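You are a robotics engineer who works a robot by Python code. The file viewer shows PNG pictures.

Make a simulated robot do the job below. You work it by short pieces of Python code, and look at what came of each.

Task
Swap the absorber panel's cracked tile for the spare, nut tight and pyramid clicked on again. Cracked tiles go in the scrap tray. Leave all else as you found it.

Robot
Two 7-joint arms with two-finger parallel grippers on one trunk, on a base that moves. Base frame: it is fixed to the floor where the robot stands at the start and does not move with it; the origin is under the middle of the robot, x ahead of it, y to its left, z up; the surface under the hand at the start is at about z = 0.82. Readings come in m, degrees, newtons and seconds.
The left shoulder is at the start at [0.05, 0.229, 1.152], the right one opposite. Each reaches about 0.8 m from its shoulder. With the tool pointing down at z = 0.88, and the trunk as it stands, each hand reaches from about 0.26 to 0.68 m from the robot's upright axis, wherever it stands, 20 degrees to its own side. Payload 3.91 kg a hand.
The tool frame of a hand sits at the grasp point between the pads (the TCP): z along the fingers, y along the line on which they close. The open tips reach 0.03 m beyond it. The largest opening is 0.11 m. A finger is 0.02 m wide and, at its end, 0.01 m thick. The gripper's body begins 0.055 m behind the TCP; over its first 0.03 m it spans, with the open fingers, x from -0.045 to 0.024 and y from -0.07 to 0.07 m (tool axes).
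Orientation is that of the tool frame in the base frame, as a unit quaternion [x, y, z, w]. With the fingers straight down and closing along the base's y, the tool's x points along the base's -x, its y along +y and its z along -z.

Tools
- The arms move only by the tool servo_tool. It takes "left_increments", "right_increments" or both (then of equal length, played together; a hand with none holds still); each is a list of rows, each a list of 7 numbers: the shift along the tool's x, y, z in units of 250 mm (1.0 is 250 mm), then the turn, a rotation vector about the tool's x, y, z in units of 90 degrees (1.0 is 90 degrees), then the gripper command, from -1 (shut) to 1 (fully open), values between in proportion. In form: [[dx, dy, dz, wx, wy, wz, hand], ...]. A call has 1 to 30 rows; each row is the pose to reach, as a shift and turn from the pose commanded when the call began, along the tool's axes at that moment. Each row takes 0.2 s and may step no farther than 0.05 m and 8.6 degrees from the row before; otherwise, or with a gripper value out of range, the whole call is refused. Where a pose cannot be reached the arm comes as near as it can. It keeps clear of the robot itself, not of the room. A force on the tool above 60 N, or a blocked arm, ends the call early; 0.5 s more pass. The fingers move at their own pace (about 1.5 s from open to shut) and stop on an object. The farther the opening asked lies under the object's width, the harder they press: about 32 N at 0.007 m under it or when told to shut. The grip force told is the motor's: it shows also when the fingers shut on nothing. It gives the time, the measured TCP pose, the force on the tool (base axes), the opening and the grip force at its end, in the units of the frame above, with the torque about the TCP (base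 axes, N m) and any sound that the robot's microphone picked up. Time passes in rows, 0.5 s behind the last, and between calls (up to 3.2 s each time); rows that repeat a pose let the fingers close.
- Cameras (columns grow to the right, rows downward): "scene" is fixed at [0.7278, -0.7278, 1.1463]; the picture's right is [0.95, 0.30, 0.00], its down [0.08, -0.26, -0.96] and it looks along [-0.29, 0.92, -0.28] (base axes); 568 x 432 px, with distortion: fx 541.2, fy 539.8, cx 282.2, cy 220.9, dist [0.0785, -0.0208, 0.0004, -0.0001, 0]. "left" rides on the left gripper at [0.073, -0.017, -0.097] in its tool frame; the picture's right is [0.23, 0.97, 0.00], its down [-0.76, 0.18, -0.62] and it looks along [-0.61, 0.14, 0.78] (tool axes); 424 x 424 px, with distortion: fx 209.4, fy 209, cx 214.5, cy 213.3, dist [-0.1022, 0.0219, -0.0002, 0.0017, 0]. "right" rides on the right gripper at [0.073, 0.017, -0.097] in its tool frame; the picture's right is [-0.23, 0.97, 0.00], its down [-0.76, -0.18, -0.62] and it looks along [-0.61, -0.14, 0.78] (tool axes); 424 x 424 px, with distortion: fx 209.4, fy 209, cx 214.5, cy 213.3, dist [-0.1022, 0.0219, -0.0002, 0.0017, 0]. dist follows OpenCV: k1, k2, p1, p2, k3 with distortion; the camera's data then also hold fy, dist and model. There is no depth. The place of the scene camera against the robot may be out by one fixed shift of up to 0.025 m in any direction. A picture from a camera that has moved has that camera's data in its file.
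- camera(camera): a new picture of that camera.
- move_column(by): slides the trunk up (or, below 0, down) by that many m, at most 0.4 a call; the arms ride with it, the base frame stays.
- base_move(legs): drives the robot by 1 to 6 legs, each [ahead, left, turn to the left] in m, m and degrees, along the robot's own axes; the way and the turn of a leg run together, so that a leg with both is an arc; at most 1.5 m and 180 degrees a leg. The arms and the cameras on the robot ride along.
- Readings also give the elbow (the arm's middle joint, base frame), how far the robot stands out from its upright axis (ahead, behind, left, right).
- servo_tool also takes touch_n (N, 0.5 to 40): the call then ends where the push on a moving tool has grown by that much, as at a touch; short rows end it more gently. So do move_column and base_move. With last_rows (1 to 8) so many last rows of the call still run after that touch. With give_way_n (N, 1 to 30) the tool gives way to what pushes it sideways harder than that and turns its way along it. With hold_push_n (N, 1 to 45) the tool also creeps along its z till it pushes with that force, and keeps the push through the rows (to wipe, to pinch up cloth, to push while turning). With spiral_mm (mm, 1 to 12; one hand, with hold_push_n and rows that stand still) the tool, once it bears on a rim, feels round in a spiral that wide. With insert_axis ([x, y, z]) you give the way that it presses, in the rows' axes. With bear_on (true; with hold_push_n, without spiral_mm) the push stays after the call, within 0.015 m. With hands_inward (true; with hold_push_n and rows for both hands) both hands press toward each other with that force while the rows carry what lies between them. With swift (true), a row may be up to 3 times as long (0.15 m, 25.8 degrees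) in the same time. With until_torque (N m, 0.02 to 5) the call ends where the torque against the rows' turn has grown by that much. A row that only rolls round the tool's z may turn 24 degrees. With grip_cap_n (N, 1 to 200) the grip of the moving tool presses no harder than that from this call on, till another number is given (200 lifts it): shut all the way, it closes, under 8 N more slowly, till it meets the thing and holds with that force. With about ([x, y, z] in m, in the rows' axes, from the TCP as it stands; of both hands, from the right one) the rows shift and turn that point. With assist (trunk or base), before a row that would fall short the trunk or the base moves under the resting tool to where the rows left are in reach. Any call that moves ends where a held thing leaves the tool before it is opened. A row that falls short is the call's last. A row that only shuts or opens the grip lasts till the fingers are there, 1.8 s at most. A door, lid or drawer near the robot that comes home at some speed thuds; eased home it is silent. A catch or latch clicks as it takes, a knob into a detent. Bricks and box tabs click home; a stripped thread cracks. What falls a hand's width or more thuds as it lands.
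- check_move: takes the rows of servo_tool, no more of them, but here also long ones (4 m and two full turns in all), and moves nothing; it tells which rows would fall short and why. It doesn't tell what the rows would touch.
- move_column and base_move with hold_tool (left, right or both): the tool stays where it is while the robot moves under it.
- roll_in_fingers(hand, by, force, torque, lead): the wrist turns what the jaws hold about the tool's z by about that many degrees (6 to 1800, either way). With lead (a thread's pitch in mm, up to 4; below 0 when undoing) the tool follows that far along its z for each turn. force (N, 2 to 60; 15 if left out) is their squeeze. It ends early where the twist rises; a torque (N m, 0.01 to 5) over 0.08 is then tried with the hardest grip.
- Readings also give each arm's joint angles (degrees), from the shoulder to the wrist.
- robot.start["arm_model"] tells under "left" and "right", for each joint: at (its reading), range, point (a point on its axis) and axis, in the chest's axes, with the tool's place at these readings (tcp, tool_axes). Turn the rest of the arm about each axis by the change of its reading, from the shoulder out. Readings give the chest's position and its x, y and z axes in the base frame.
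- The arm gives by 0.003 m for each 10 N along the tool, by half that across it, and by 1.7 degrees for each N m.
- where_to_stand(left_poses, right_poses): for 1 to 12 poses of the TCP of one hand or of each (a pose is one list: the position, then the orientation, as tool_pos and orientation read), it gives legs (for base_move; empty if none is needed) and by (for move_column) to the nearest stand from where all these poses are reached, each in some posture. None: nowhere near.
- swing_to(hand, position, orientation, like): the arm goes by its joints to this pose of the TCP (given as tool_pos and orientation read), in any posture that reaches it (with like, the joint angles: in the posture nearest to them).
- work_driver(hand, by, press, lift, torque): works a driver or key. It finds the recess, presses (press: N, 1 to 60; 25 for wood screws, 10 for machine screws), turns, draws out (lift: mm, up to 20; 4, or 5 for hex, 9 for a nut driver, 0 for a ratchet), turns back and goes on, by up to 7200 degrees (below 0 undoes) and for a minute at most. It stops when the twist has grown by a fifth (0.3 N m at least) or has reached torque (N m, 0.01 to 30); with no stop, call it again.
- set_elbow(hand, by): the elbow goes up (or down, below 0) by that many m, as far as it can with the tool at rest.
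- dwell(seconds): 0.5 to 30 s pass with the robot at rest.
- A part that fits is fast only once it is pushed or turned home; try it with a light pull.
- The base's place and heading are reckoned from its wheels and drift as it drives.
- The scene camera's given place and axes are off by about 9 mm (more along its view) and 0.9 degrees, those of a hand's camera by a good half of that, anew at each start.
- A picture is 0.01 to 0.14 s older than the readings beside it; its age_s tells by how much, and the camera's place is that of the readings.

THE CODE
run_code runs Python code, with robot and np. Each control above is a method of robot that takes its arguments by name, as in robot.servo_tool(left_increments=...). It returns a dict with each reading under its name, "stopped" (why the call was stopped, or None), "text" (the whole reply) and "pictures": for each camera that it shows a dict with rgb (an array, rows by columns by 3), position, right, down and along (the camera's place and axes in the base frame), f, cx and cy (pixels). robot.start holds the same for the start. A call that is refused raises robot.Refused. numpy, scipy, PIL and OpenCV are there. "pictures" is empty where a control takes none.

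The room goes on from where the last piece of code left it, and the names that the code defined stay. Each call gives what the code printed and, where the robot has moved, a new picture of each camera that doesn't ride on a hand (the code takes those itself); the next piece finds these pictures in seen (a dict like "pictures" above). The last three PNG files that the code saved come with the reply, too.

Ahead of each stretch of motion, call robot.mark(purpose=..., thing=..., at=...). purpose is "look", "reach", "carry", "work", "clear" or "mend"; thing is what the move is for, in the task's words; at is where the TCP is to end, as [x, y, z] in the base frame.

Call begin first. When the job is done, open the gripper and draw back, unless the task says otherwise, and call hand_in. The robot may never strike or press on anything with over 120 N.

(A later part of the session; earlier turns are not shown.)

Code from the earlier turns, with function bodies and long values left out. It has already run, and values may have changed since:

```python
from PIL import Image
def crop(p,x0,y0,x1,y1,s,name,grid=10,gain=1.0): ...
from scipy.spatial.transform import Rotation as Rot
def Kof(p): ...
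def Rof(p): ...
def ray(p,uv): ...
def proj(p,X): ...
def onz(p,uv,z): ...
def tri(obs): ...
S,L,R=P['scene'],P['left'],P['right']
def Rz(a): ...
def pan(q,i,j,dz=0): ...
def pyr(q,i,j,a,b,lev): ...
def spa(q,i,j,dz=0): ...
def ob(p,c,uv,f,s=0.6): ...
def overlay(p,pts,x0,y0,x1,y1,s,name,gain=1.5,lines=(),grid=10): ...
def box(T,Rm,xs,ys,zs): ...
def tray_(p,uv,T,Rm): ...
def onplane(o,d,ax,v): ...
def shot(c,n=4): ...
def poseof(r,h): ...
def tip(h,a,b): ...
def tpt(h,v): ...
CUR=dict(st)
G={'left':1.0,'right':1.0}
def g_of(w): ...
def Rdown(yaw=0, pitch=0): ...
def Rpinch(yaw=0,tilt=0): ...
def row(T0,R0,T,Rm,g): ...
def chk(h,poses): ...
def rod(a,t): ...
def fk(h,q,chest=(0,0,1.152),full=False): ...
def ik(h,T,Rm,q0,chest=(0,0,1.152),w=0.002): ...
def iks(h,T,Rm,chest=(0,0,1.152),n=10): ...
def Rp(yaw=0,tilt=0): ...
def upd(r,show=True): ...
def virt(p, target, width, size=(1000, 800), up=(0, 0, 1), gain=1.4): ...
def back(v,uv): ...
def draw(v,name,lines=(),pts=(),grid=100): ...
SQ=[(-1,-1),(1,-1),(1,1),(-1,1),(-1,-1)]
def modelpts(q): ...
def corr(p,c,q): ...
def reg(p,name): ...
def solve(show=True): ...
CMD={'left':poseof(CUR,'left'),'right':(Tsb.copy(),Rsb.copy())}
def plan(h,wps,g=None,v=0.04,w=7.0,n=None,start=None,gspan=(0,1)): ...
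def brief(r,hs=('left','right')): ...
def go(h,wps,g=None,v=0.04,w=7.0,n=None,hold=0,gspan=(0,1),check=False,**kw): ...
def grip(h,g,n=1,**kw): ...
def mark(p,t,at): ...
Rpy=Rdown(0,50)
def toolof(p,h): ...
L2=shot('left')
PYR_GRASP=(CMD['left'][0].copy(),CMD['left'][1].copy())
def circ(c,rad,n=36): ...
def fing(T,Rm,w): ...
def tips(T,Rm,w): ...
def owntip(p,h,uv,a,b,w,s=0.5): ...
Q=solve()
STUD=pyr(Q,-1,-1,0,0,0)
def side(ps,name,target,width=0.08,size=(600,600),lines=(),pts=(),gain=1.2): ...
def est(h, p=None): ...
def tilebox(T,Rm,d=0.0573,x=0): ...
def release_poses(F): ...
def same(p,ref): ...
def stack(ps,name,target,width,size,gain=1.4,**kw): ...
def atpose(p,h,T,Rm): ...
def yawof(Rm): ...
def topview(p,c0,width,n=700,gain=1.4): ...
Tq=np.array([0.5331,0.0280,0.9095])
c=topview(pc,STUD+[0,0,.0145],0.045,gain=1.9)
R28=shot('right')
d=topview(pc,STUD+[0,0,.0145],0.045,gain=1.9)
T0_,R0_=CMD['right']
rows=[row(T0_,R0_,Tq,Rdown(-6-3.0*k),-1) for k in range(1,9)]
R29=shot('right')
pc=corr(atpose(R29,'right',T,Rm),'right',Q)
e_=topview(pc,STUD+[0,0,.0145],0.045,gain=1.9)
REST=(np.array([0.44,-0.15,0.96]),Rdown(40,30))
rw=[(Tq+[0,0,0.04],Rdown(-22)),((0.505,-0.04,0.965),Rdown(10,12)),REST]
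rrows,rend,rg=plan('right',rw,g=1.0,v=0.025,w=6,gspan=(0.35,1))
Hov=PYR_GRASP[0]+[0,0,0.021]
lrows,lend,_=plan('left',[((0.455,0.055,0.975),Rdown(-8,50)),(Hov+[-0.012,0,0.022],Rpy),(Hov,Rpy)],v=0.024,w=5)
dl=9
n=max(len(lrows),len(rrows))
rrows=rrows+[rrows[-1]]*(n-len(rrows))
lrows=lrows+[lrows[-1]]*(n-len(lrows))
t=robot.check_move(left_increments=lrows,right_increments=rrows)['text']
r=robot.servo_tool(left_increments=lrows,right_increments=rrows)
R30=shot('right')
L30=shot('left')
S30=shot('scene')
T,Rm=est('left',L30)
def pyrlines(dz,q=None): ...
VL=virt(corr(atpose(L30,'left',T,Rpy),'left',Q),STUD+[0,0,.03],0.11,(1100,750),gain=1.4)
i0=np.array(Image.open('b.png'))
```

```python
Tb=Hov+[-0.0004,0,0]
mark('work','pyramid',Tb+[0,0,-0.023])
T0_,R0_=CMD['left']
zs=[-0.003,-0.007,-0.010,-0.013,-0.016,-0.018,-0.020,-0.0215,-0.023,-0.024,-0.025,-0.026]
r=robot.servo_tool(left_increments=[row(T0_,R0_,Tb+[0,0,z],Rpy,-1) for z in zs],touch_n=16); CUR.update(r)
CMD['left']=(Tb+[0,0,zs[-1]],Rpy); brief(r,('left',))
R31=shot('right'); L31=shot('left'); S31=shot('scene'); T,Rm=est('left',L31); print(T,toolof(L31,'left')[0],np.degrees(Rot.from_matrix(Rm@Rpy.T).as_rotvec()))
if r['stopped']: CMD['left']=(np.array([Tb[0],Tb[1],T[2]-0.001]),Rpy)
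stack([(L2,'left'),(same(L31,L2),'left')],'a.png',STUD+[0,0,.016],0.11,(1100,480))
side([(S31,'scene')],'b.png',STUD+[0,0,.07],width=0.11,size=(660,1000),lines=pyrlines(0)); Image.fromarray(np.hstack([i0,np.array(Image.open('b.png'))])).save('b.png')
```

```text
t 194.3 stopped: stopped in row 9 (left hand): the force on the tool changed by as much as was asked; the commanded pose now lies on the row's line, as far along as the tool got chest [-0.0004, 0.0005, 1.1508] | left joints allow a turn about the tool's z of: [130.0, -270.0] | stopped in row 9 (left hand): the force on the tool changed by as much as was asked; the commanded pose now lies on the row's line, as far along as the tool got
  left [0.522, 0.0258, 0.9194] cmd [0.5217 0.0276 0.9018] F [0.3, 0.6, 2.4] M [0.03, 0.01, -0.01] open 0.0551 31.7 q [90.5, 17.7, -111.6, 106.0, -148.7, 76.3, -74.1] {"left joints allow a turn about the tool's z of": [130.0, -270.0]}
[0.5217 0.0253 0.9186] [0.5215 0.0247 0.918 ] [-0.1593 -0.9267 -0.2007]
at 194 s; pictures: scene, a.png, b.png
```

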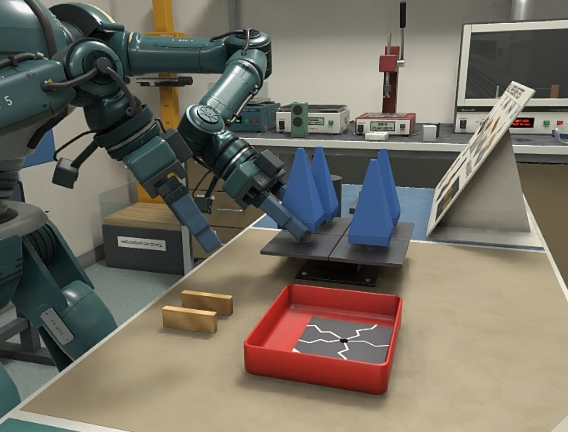

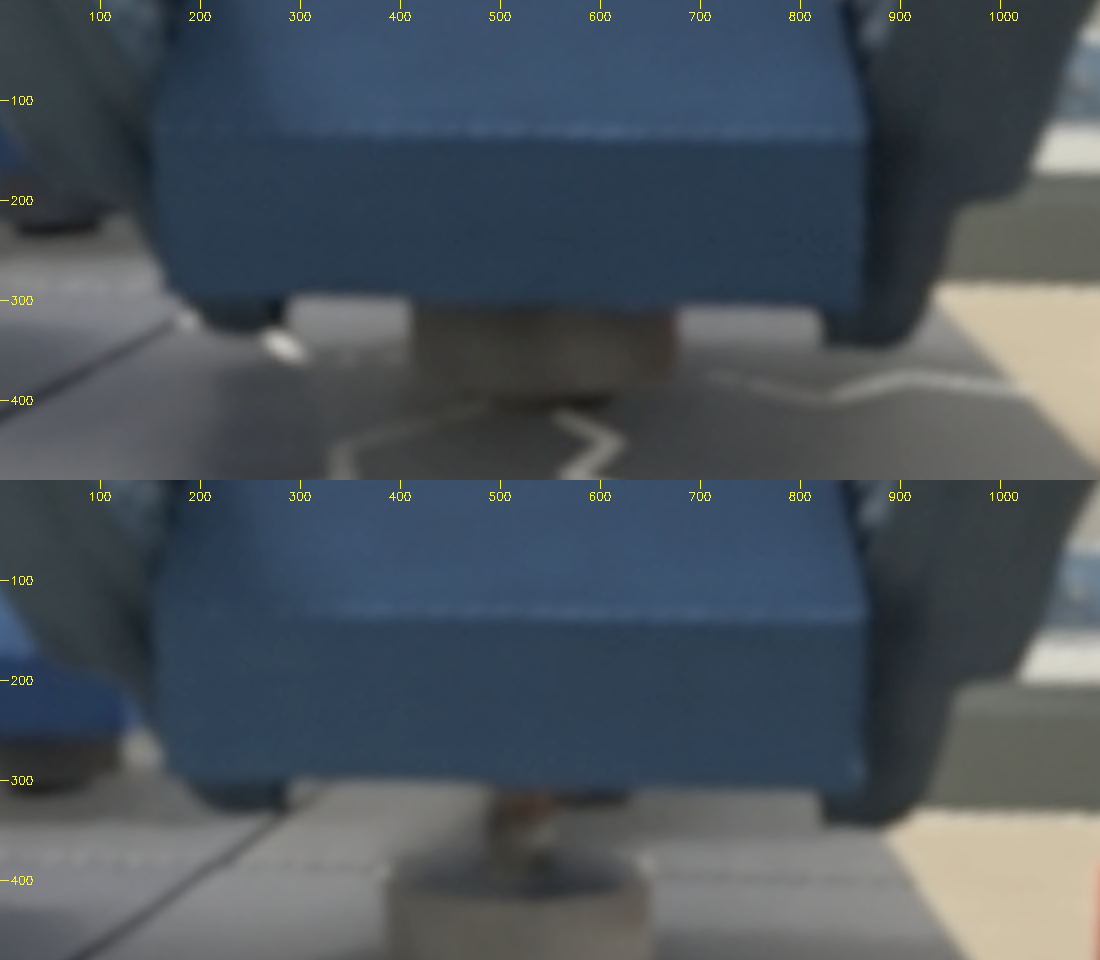

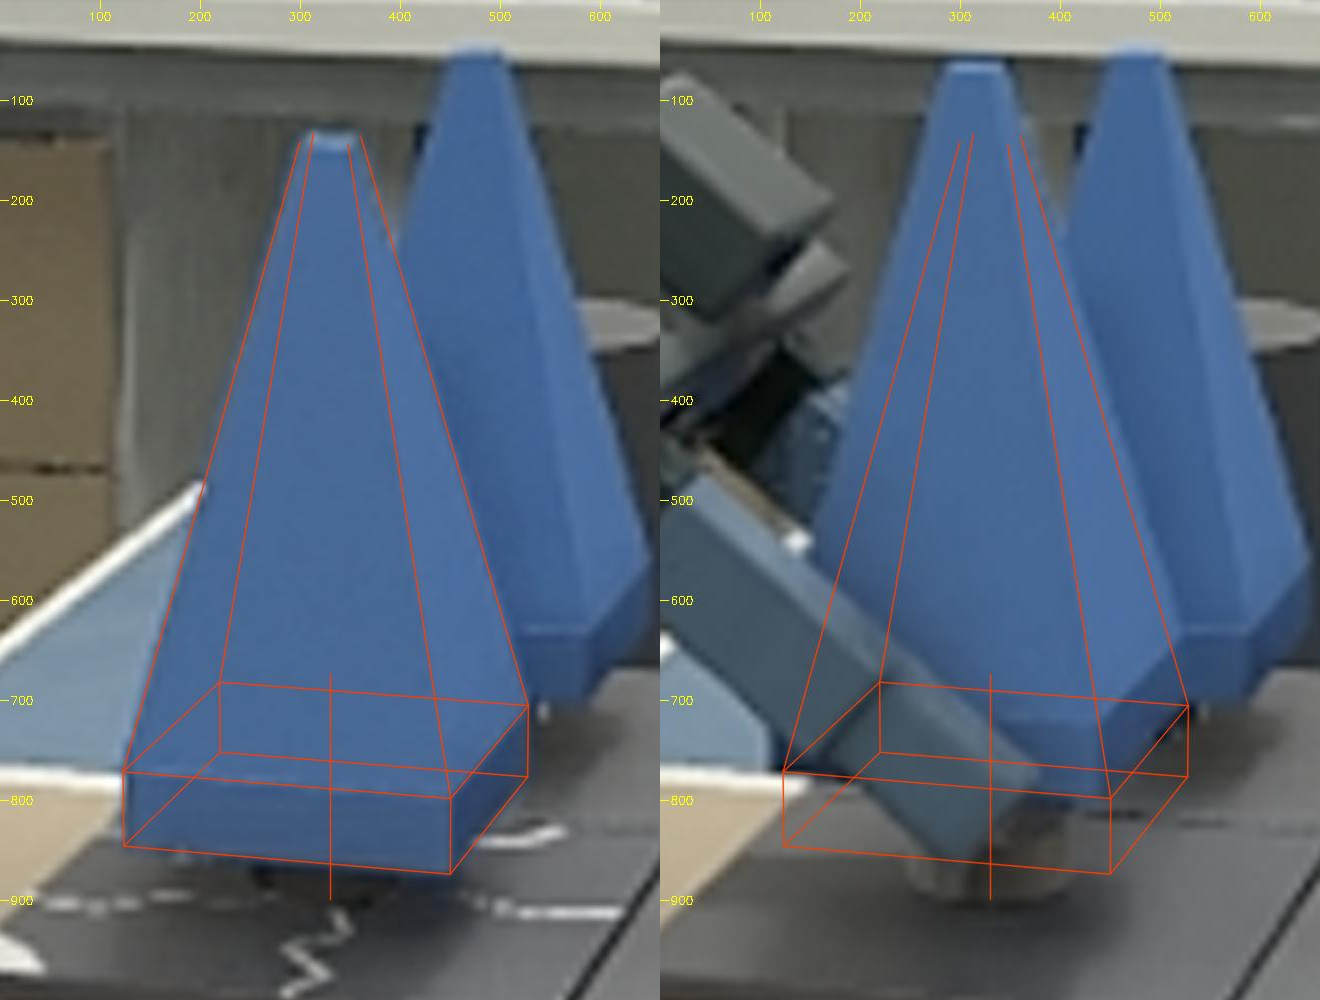

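```python
Rf=fk('left',CUR['left_joint angles'])[1]; print(np.degrees(Rot.from_matrix(Rf@Rpy.T).as_rotvec()),np.degrees(Rot.from_matrix(toolof(L31,'left')[1]@Rpy.T).as_rotvec()),CUR['chest axes'])
Rest_=Rot.from_matrix([Rm,toolof(L31,'left')[1]]).mean().as_matrix()
CMD['left']=(T,Rest_)
Tb=T+[0.0013,0.0028,0.002]
mark('mend','pyramid',Tb)
r=go('left',[(T+[0.0003,0.0006,0.002],Rpy),(Tb,Rpy)],n=3)
def pyrcheck(dz):
    global Lx,Sx,T,Rm
    Lx=shot('left'); Sx=shot('scene'); T,Rm=est('left',Lx); print(T,toolof(Lx,'left')[0],np.degrees(Rot.from_matrix(Rm@Rpy.T).as_rotvec()))
    stack([(L2,'left'),(same(Lx,L2),'left')],'a.png',STUD+[0,0,.012],0.11,(1100,480),gain=1.7)
    side([(Sx,'scene')],'b.png',STUD+[0,0,.07],width=0.11,size=(660,1000),lines=pyrlines(dz),gain=1.5); Image.fromarray(np.hstack([i0,np.array(Image.open('b.png'))])).save('b.png')
pyrcheck(0.014)
```

```text
[-0.1319 -0.9017 -0.2263] [-0.071  -0.9358 -0.2401] [[1.0, 0.0, 0.0003], [0.0, 1.0, 0.0], [-0.0003, 0.0, 1.0]]
t 195.5 stopped: None chest [-0.0002, 0.0005, 1.151] | left joints allow a turn about the tool's z of: [130.0, -270.0]
  left [0.5222, 0.0292, 0.9208] cmd [0.523  0.0281 0.9206] F [-0.1, 0.6, -0.1] M [0.01, -0.02, -0.04] open 0.0551 31.5 q [91.0, 18.1, -111.1, 105.7, -146.2, 76.0, -75.4] {"left joints allow a turn about the tool's z of": [130.0, -270.0]}
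[0.5229 0.0292 0.9198] [0.524  0.0294 0.9192] [0.1593 0.818  0.2008]
at 196 s; pictures: scene, a.png, b.png
```

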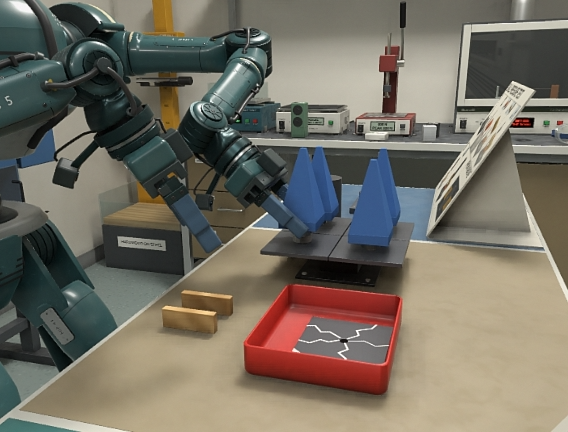

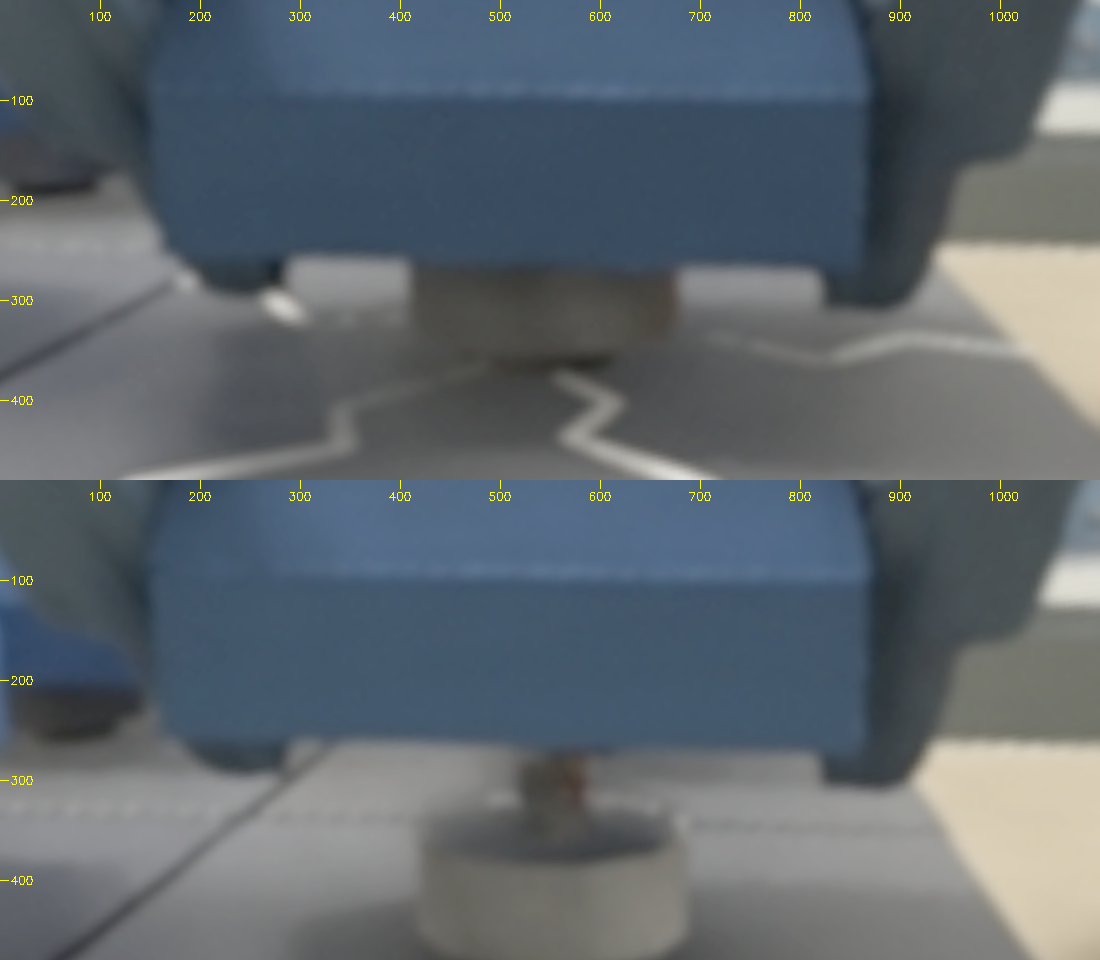

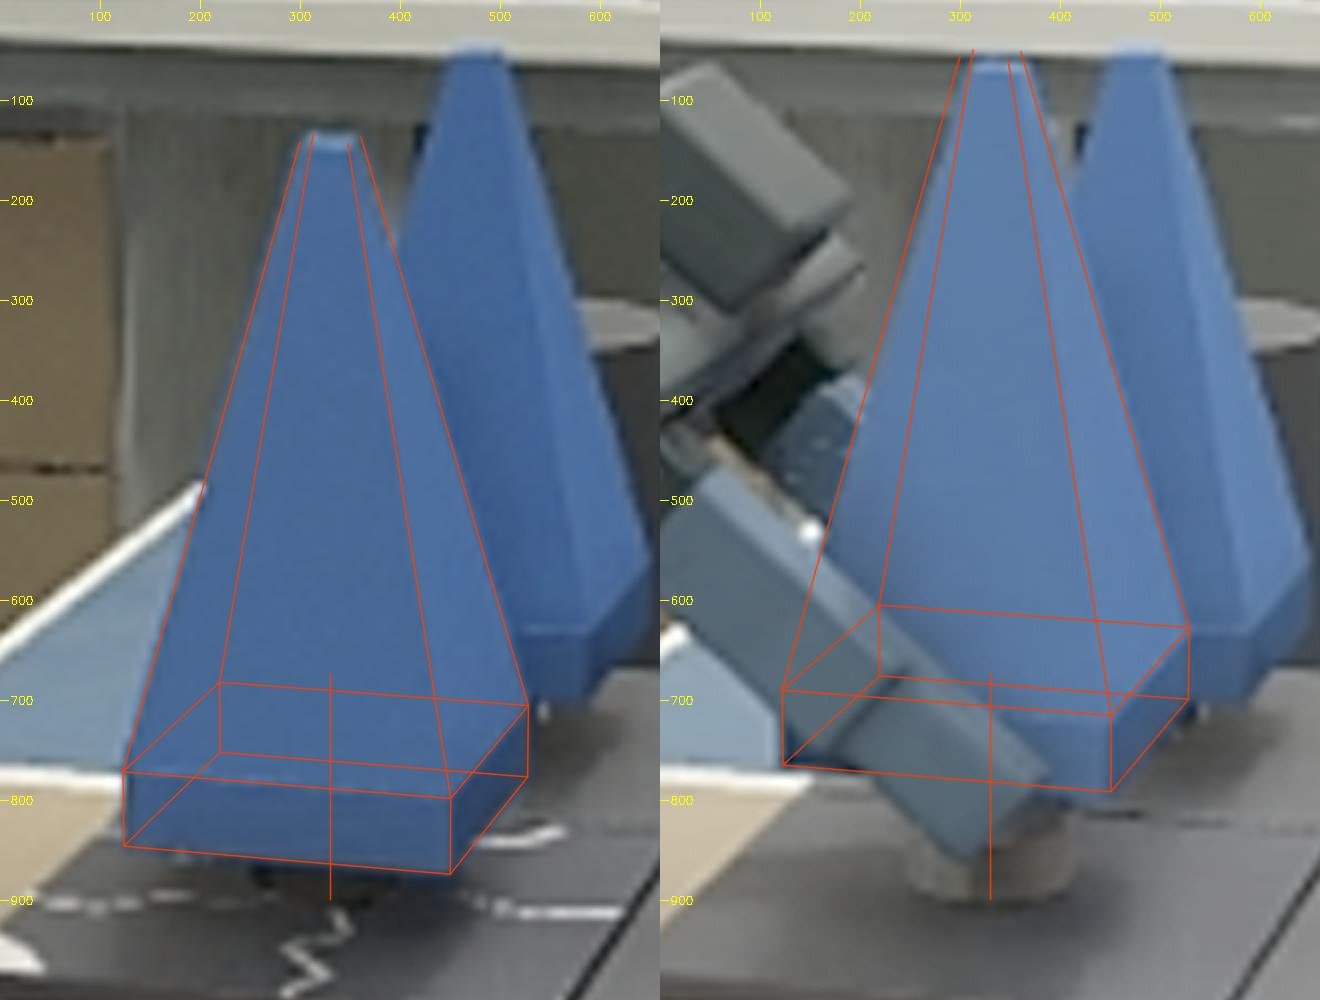

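```python
Rcmd=Rot.from_rotvec(np.radians([0.13,0.82,0.2])).as_matrix()@Rpy
CMD['left']=(T.copy(),Rcmd); T0_,R0_=CMD['left']
Tb=T+[0.0,-0.0008,0]
mark('work','pyramid',Tb+[0,0,-0.014])
zs=[0,-0.0005,-0.001,-0.002,-0.003,-0.0045,-0.006,-0.008,-0.010,-0.0115,-0.013,-0.014]
r=robot.servo_tool(left_increments=[row(T0_,R0_,Tb+[0,0,z],Rpy,-1) for z in zs],touch_n=4); CUR.update(r)
CMD['left']=(Tb+[0,0,zs[-1]],Rpy); brief(r,('left',))
pyrcheck(poseof(r,'left')[0][2]-0.9065)
```

```text
t 198.1 stopped: None chest [-0.0003, 0.0005, 1.151] | left joints allow a turn about the tool's z of: [130.0, -270.0]
  left [0.5225, 0.0276, 0.9062] cmd [0.5229 0.0284 0.9058] F [-0.4, 0.2, 1.2] M [0.05, 0.0, -0.01] open 0.0551 31.3 q [89.4, 17.7, -112.1, 104.9, -148.8, 75.5, -73.9] {"left joints allow a turn about the tool's z of": [130.0, -270.0]}
[0.5228 0.0283 0.9065] [0.5232 0.0288 0.9068] [-0.1453 -0.0546  0.3116]
at 198 s; pictures: scene, a.png, b.png
```

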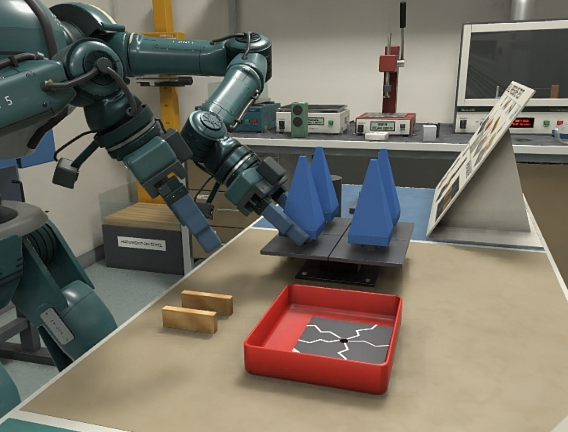

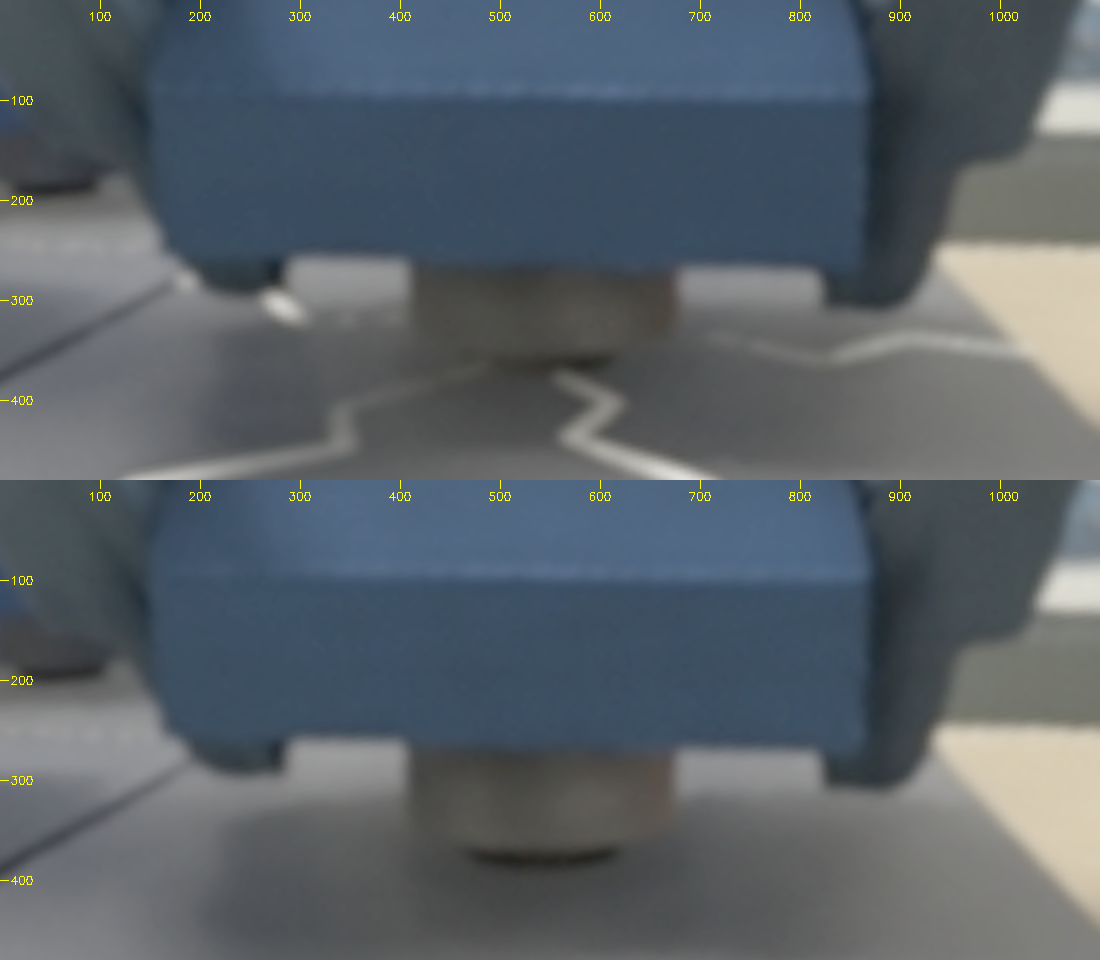

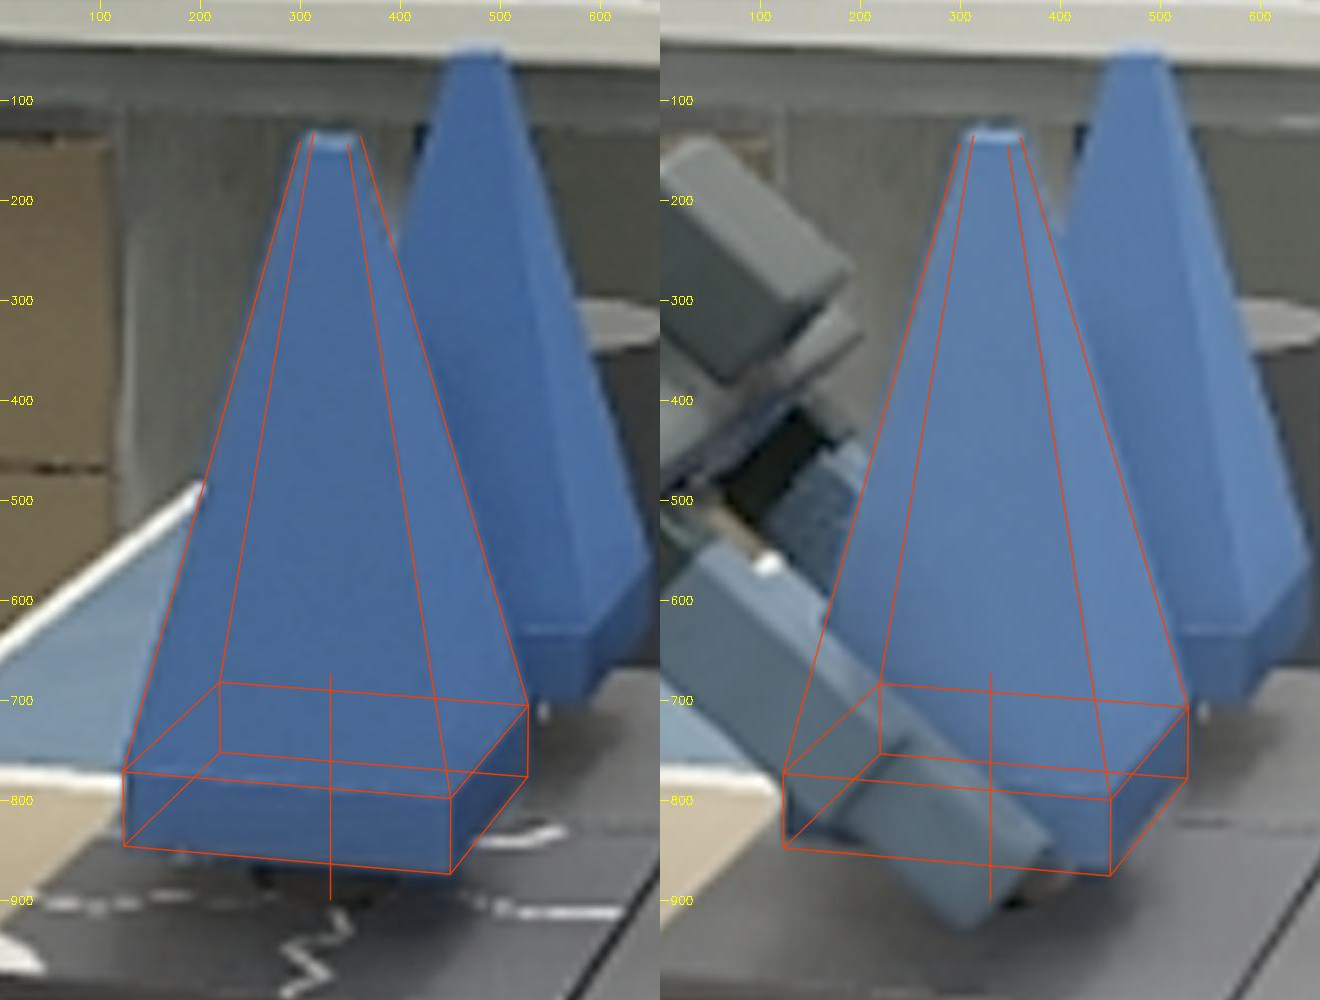

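```python
SEAT=(CMD['left'][0].copy(),Rpy)
mark('work','pyramid',SEAT[0]+[0,0,-0.001])
r=go('left',[(SEAT[0]+[0,0,-0.004],Rpy)],n=7,hold=2,touch_n=18)
print(est('left')[0],np.degrees(Rot.from_matrix(poseof(r,'left')[1]@Rpy.T).as_rotvec()))
```

```text
t 200.1 stopped: None chest [-0.0009, 0.0004, 1.151] | left joints allow a turn about the tool's z of: [130.0, -270.0] | heard: snap
  left [0.5238, 0.0272, 0.9057] cmd [0.5229 0.0284 0.9018] F [0.1, -0.8, 9.6] M [0.03, -0.08, -0.01] open 0.0551 31.8 q [89.1, 17.6, -112.3, 104.8, -149.5, 75.5, -73.6] {'left_mean force': [0.43, -0.98, 9.22], "left joints allow a turn about the tool's z of": [130.0, -270.0]}
[0.523  0.0276 0.9052] [-0.2491 -0.4144  0.2631]
at 200 s; pictures: scene
```

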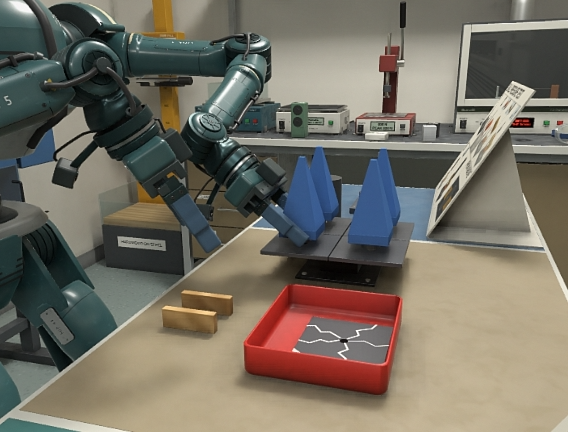

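```python
mark('work','pyramid',SEAT[0]+[0,0,0.001])
r=go('left',[(SEAT[0]+[0,-0.0002,0.0011],Rpy)],n=5,hold=3)
print(est('left')[0],np.degrees(Rot.from_matrix(poseof(r,'left')[1]@Rpy.T).as_rotvec()))
```

```text
t 201.8 stopped: None chest [-0.0001, 0.0005, 1.1509] | left joints allow a turn about the tool's z of: [130.0, -270.0]
  left [0.5239, 0.0272, 0.9058] cmd [0.5229 0.0282 0.9069] F [-2.0, -1.4, -4.0] M [-0.18, -0.24, 0.18] open 0.0551 31.9 q [89.3, 17.6, -112.2, 104.9, -149.1, 75.5, -73.7] {'left_mean force': [-0.2, -0.62, -1.41], "left joints allow a turn about the tool's z of": [130.0, -270.0]}
[0.5233 0.0275 0.9058] [-0.2007 -0.1584  0.1592]
at 202 s; pictures: scene
```

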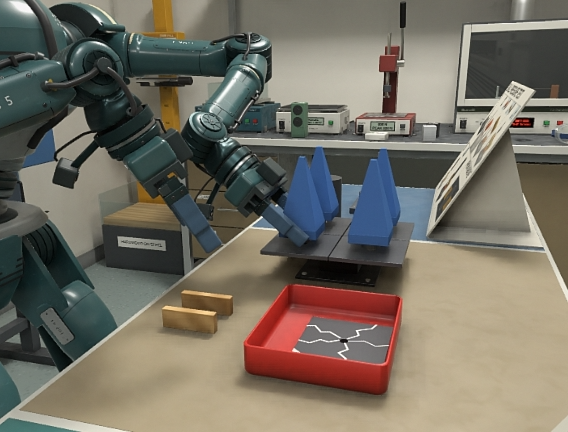

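```python
END=np.array([0.435,0.075,0.995])
mark('clear','pyramid',END)
r=grip('left',g_of(0.085))
if 'pop' not in r['text']:
    Tc=CMD['left'][0]
    r=go('left',[(Tc-0.065*Rpy[:,2],Rpy),(END,Rdown(-8,45))],v=0.018,g=1.0,gspan=(0.55,1),check=True)
Lx=shot('left'); Sx=shot('scene'); Rx=shot('right')
side([(Sx,'scene')],'b.png',STUD+[0,0,.07],width=0.11,size=(660,1000),lines=pyrlines(0)); Image.fromarray(np.hstack([i0,np.array(Image.open('b.png'))])).save('b.png')
stack([(S,'scene'),(Sx,'scene')],'a.png',[0.56,-0.08,0.89],0.46,(1000,760),gain=1.2)
side([(Lx,'left'),(Rx,'right')],'c.png',STUD+[0,0,.01],width=0.2,size=(750,600),gain=1.4)
```

```text
t 202.6 stopped: None chest [-0.0002, 0.0005, 1.151] | left joints allow a turn about the tool's z of: [130.0, -270.0]
  left [0.523, 0.027, 0.9072] cmd [0.5229 0.0282 0.9069] F [0.0, -0.1, 0.1] M [-0.01, -0.01, 0.01] open 0.0855 0.1 q [89.4, 17.7, -112.1, 104.9, -149.0, 75.5, -73.8] {'left_mean force': [-0.44, -0.25, -1.19], "left joints allow a turn about the tool's z of": [130.0, -270.0]}
t 204.9 stopped: None chest [-0.0002, 0.0005, 1.151] | left joints allow a turn about the tool's z of: [130.0, -300.0]
  left [0.4349, 0.0756, 0.9958] cmd [0.435 0.075 0.995] F [-0.3, 0.5, -1.1] M [0.03, 0.04, -0.03] open 0.1097 0.1 q [101.3, 34.3, -106.0, 131.6, -135.2, 78.8, -82.1] {"left joints allow a turn about the tool's z of": [130.0, -300.0]}
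at 205 s; pictures: scene, b.png, a.png, c.png
```

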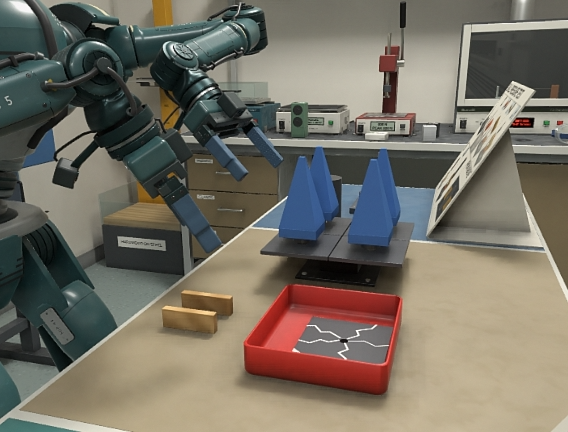

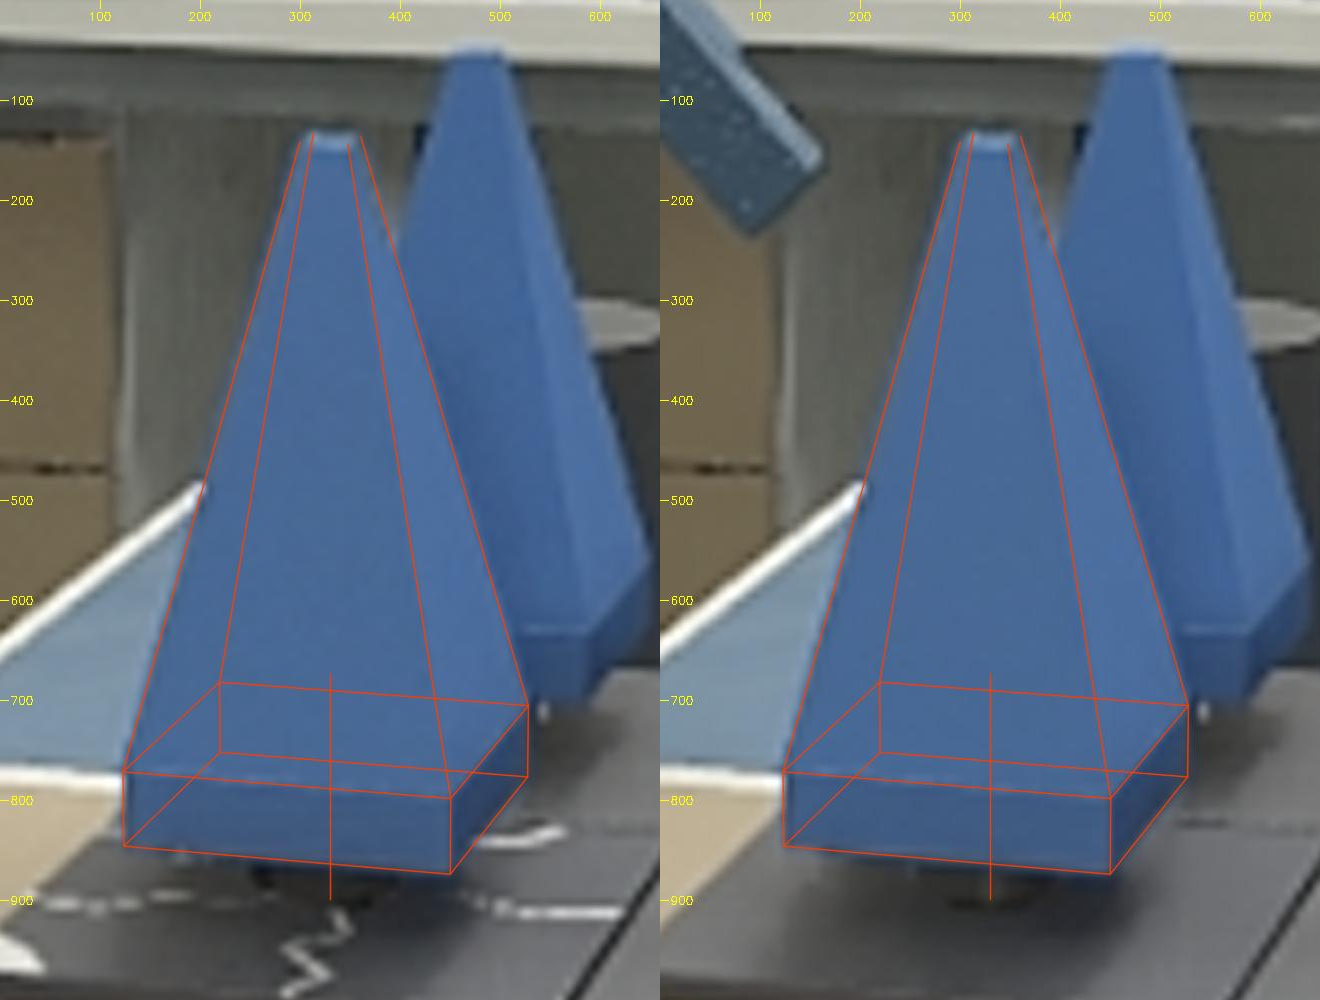

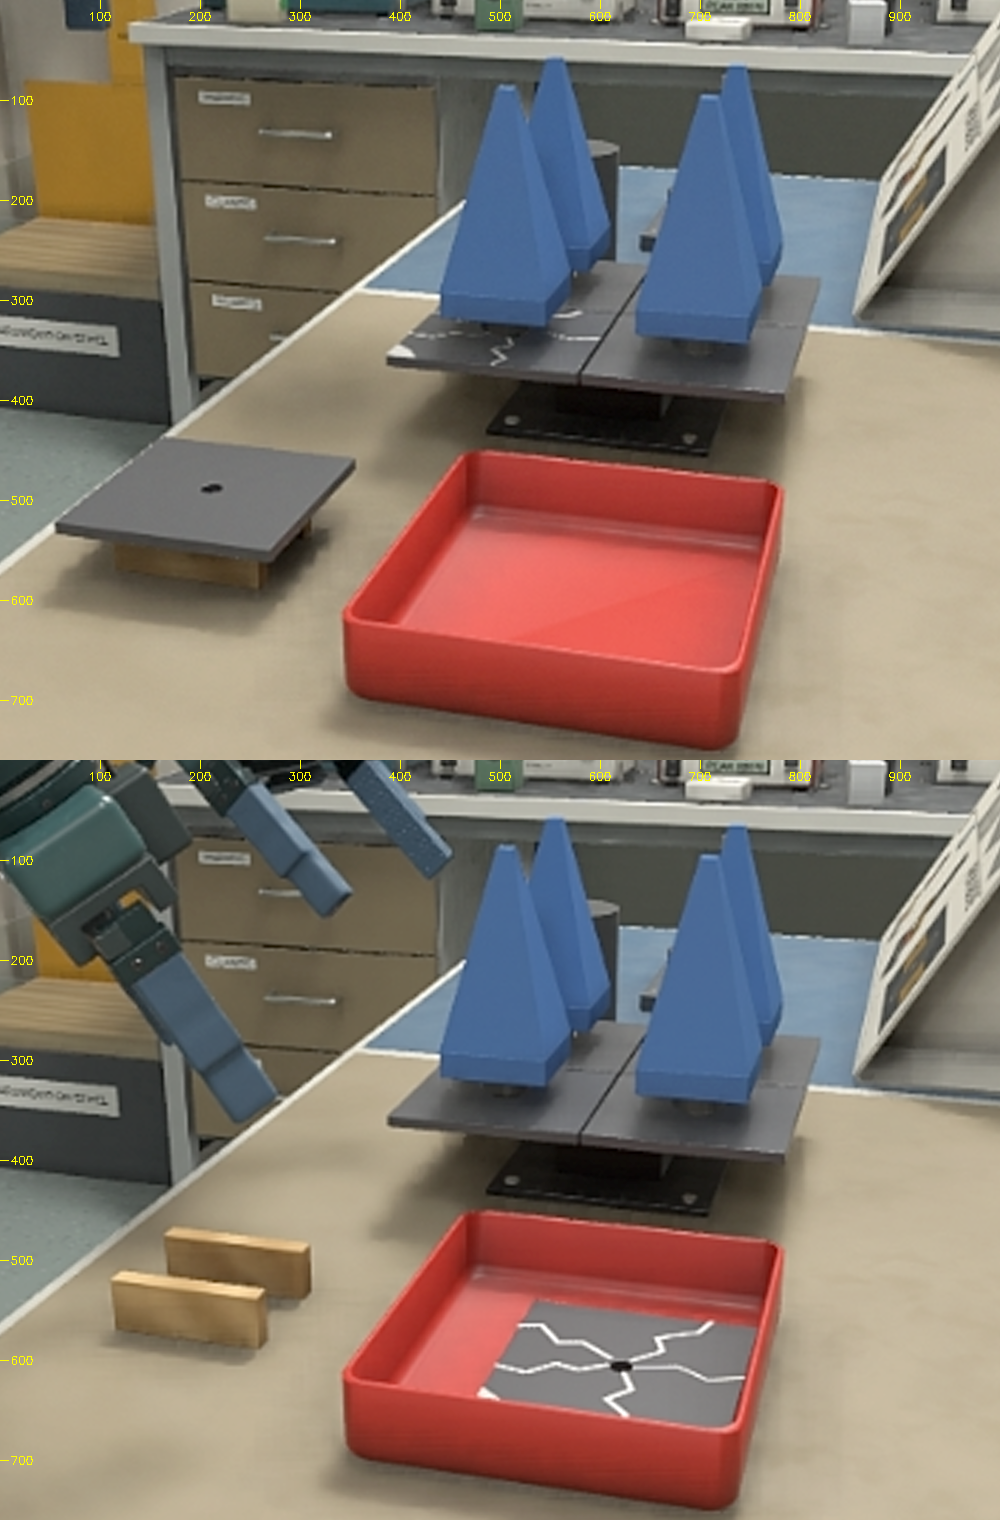

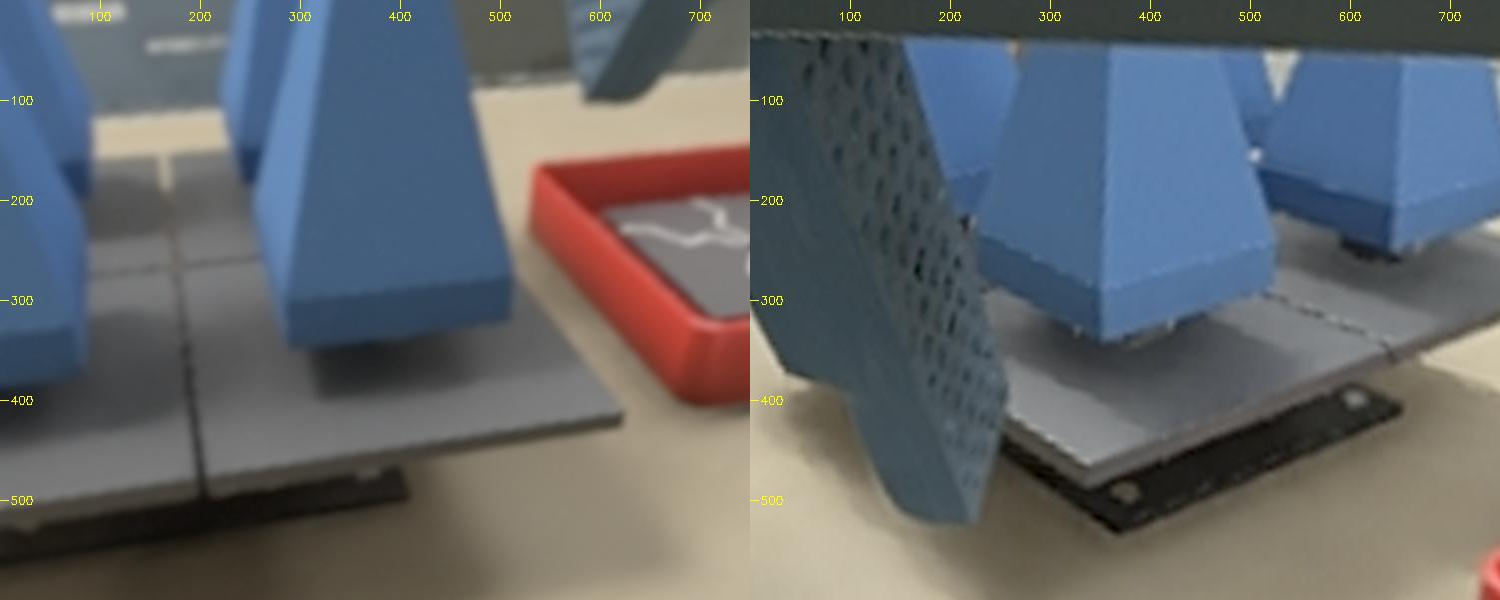

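Request:
hand_in()

```text
Handed in.
```

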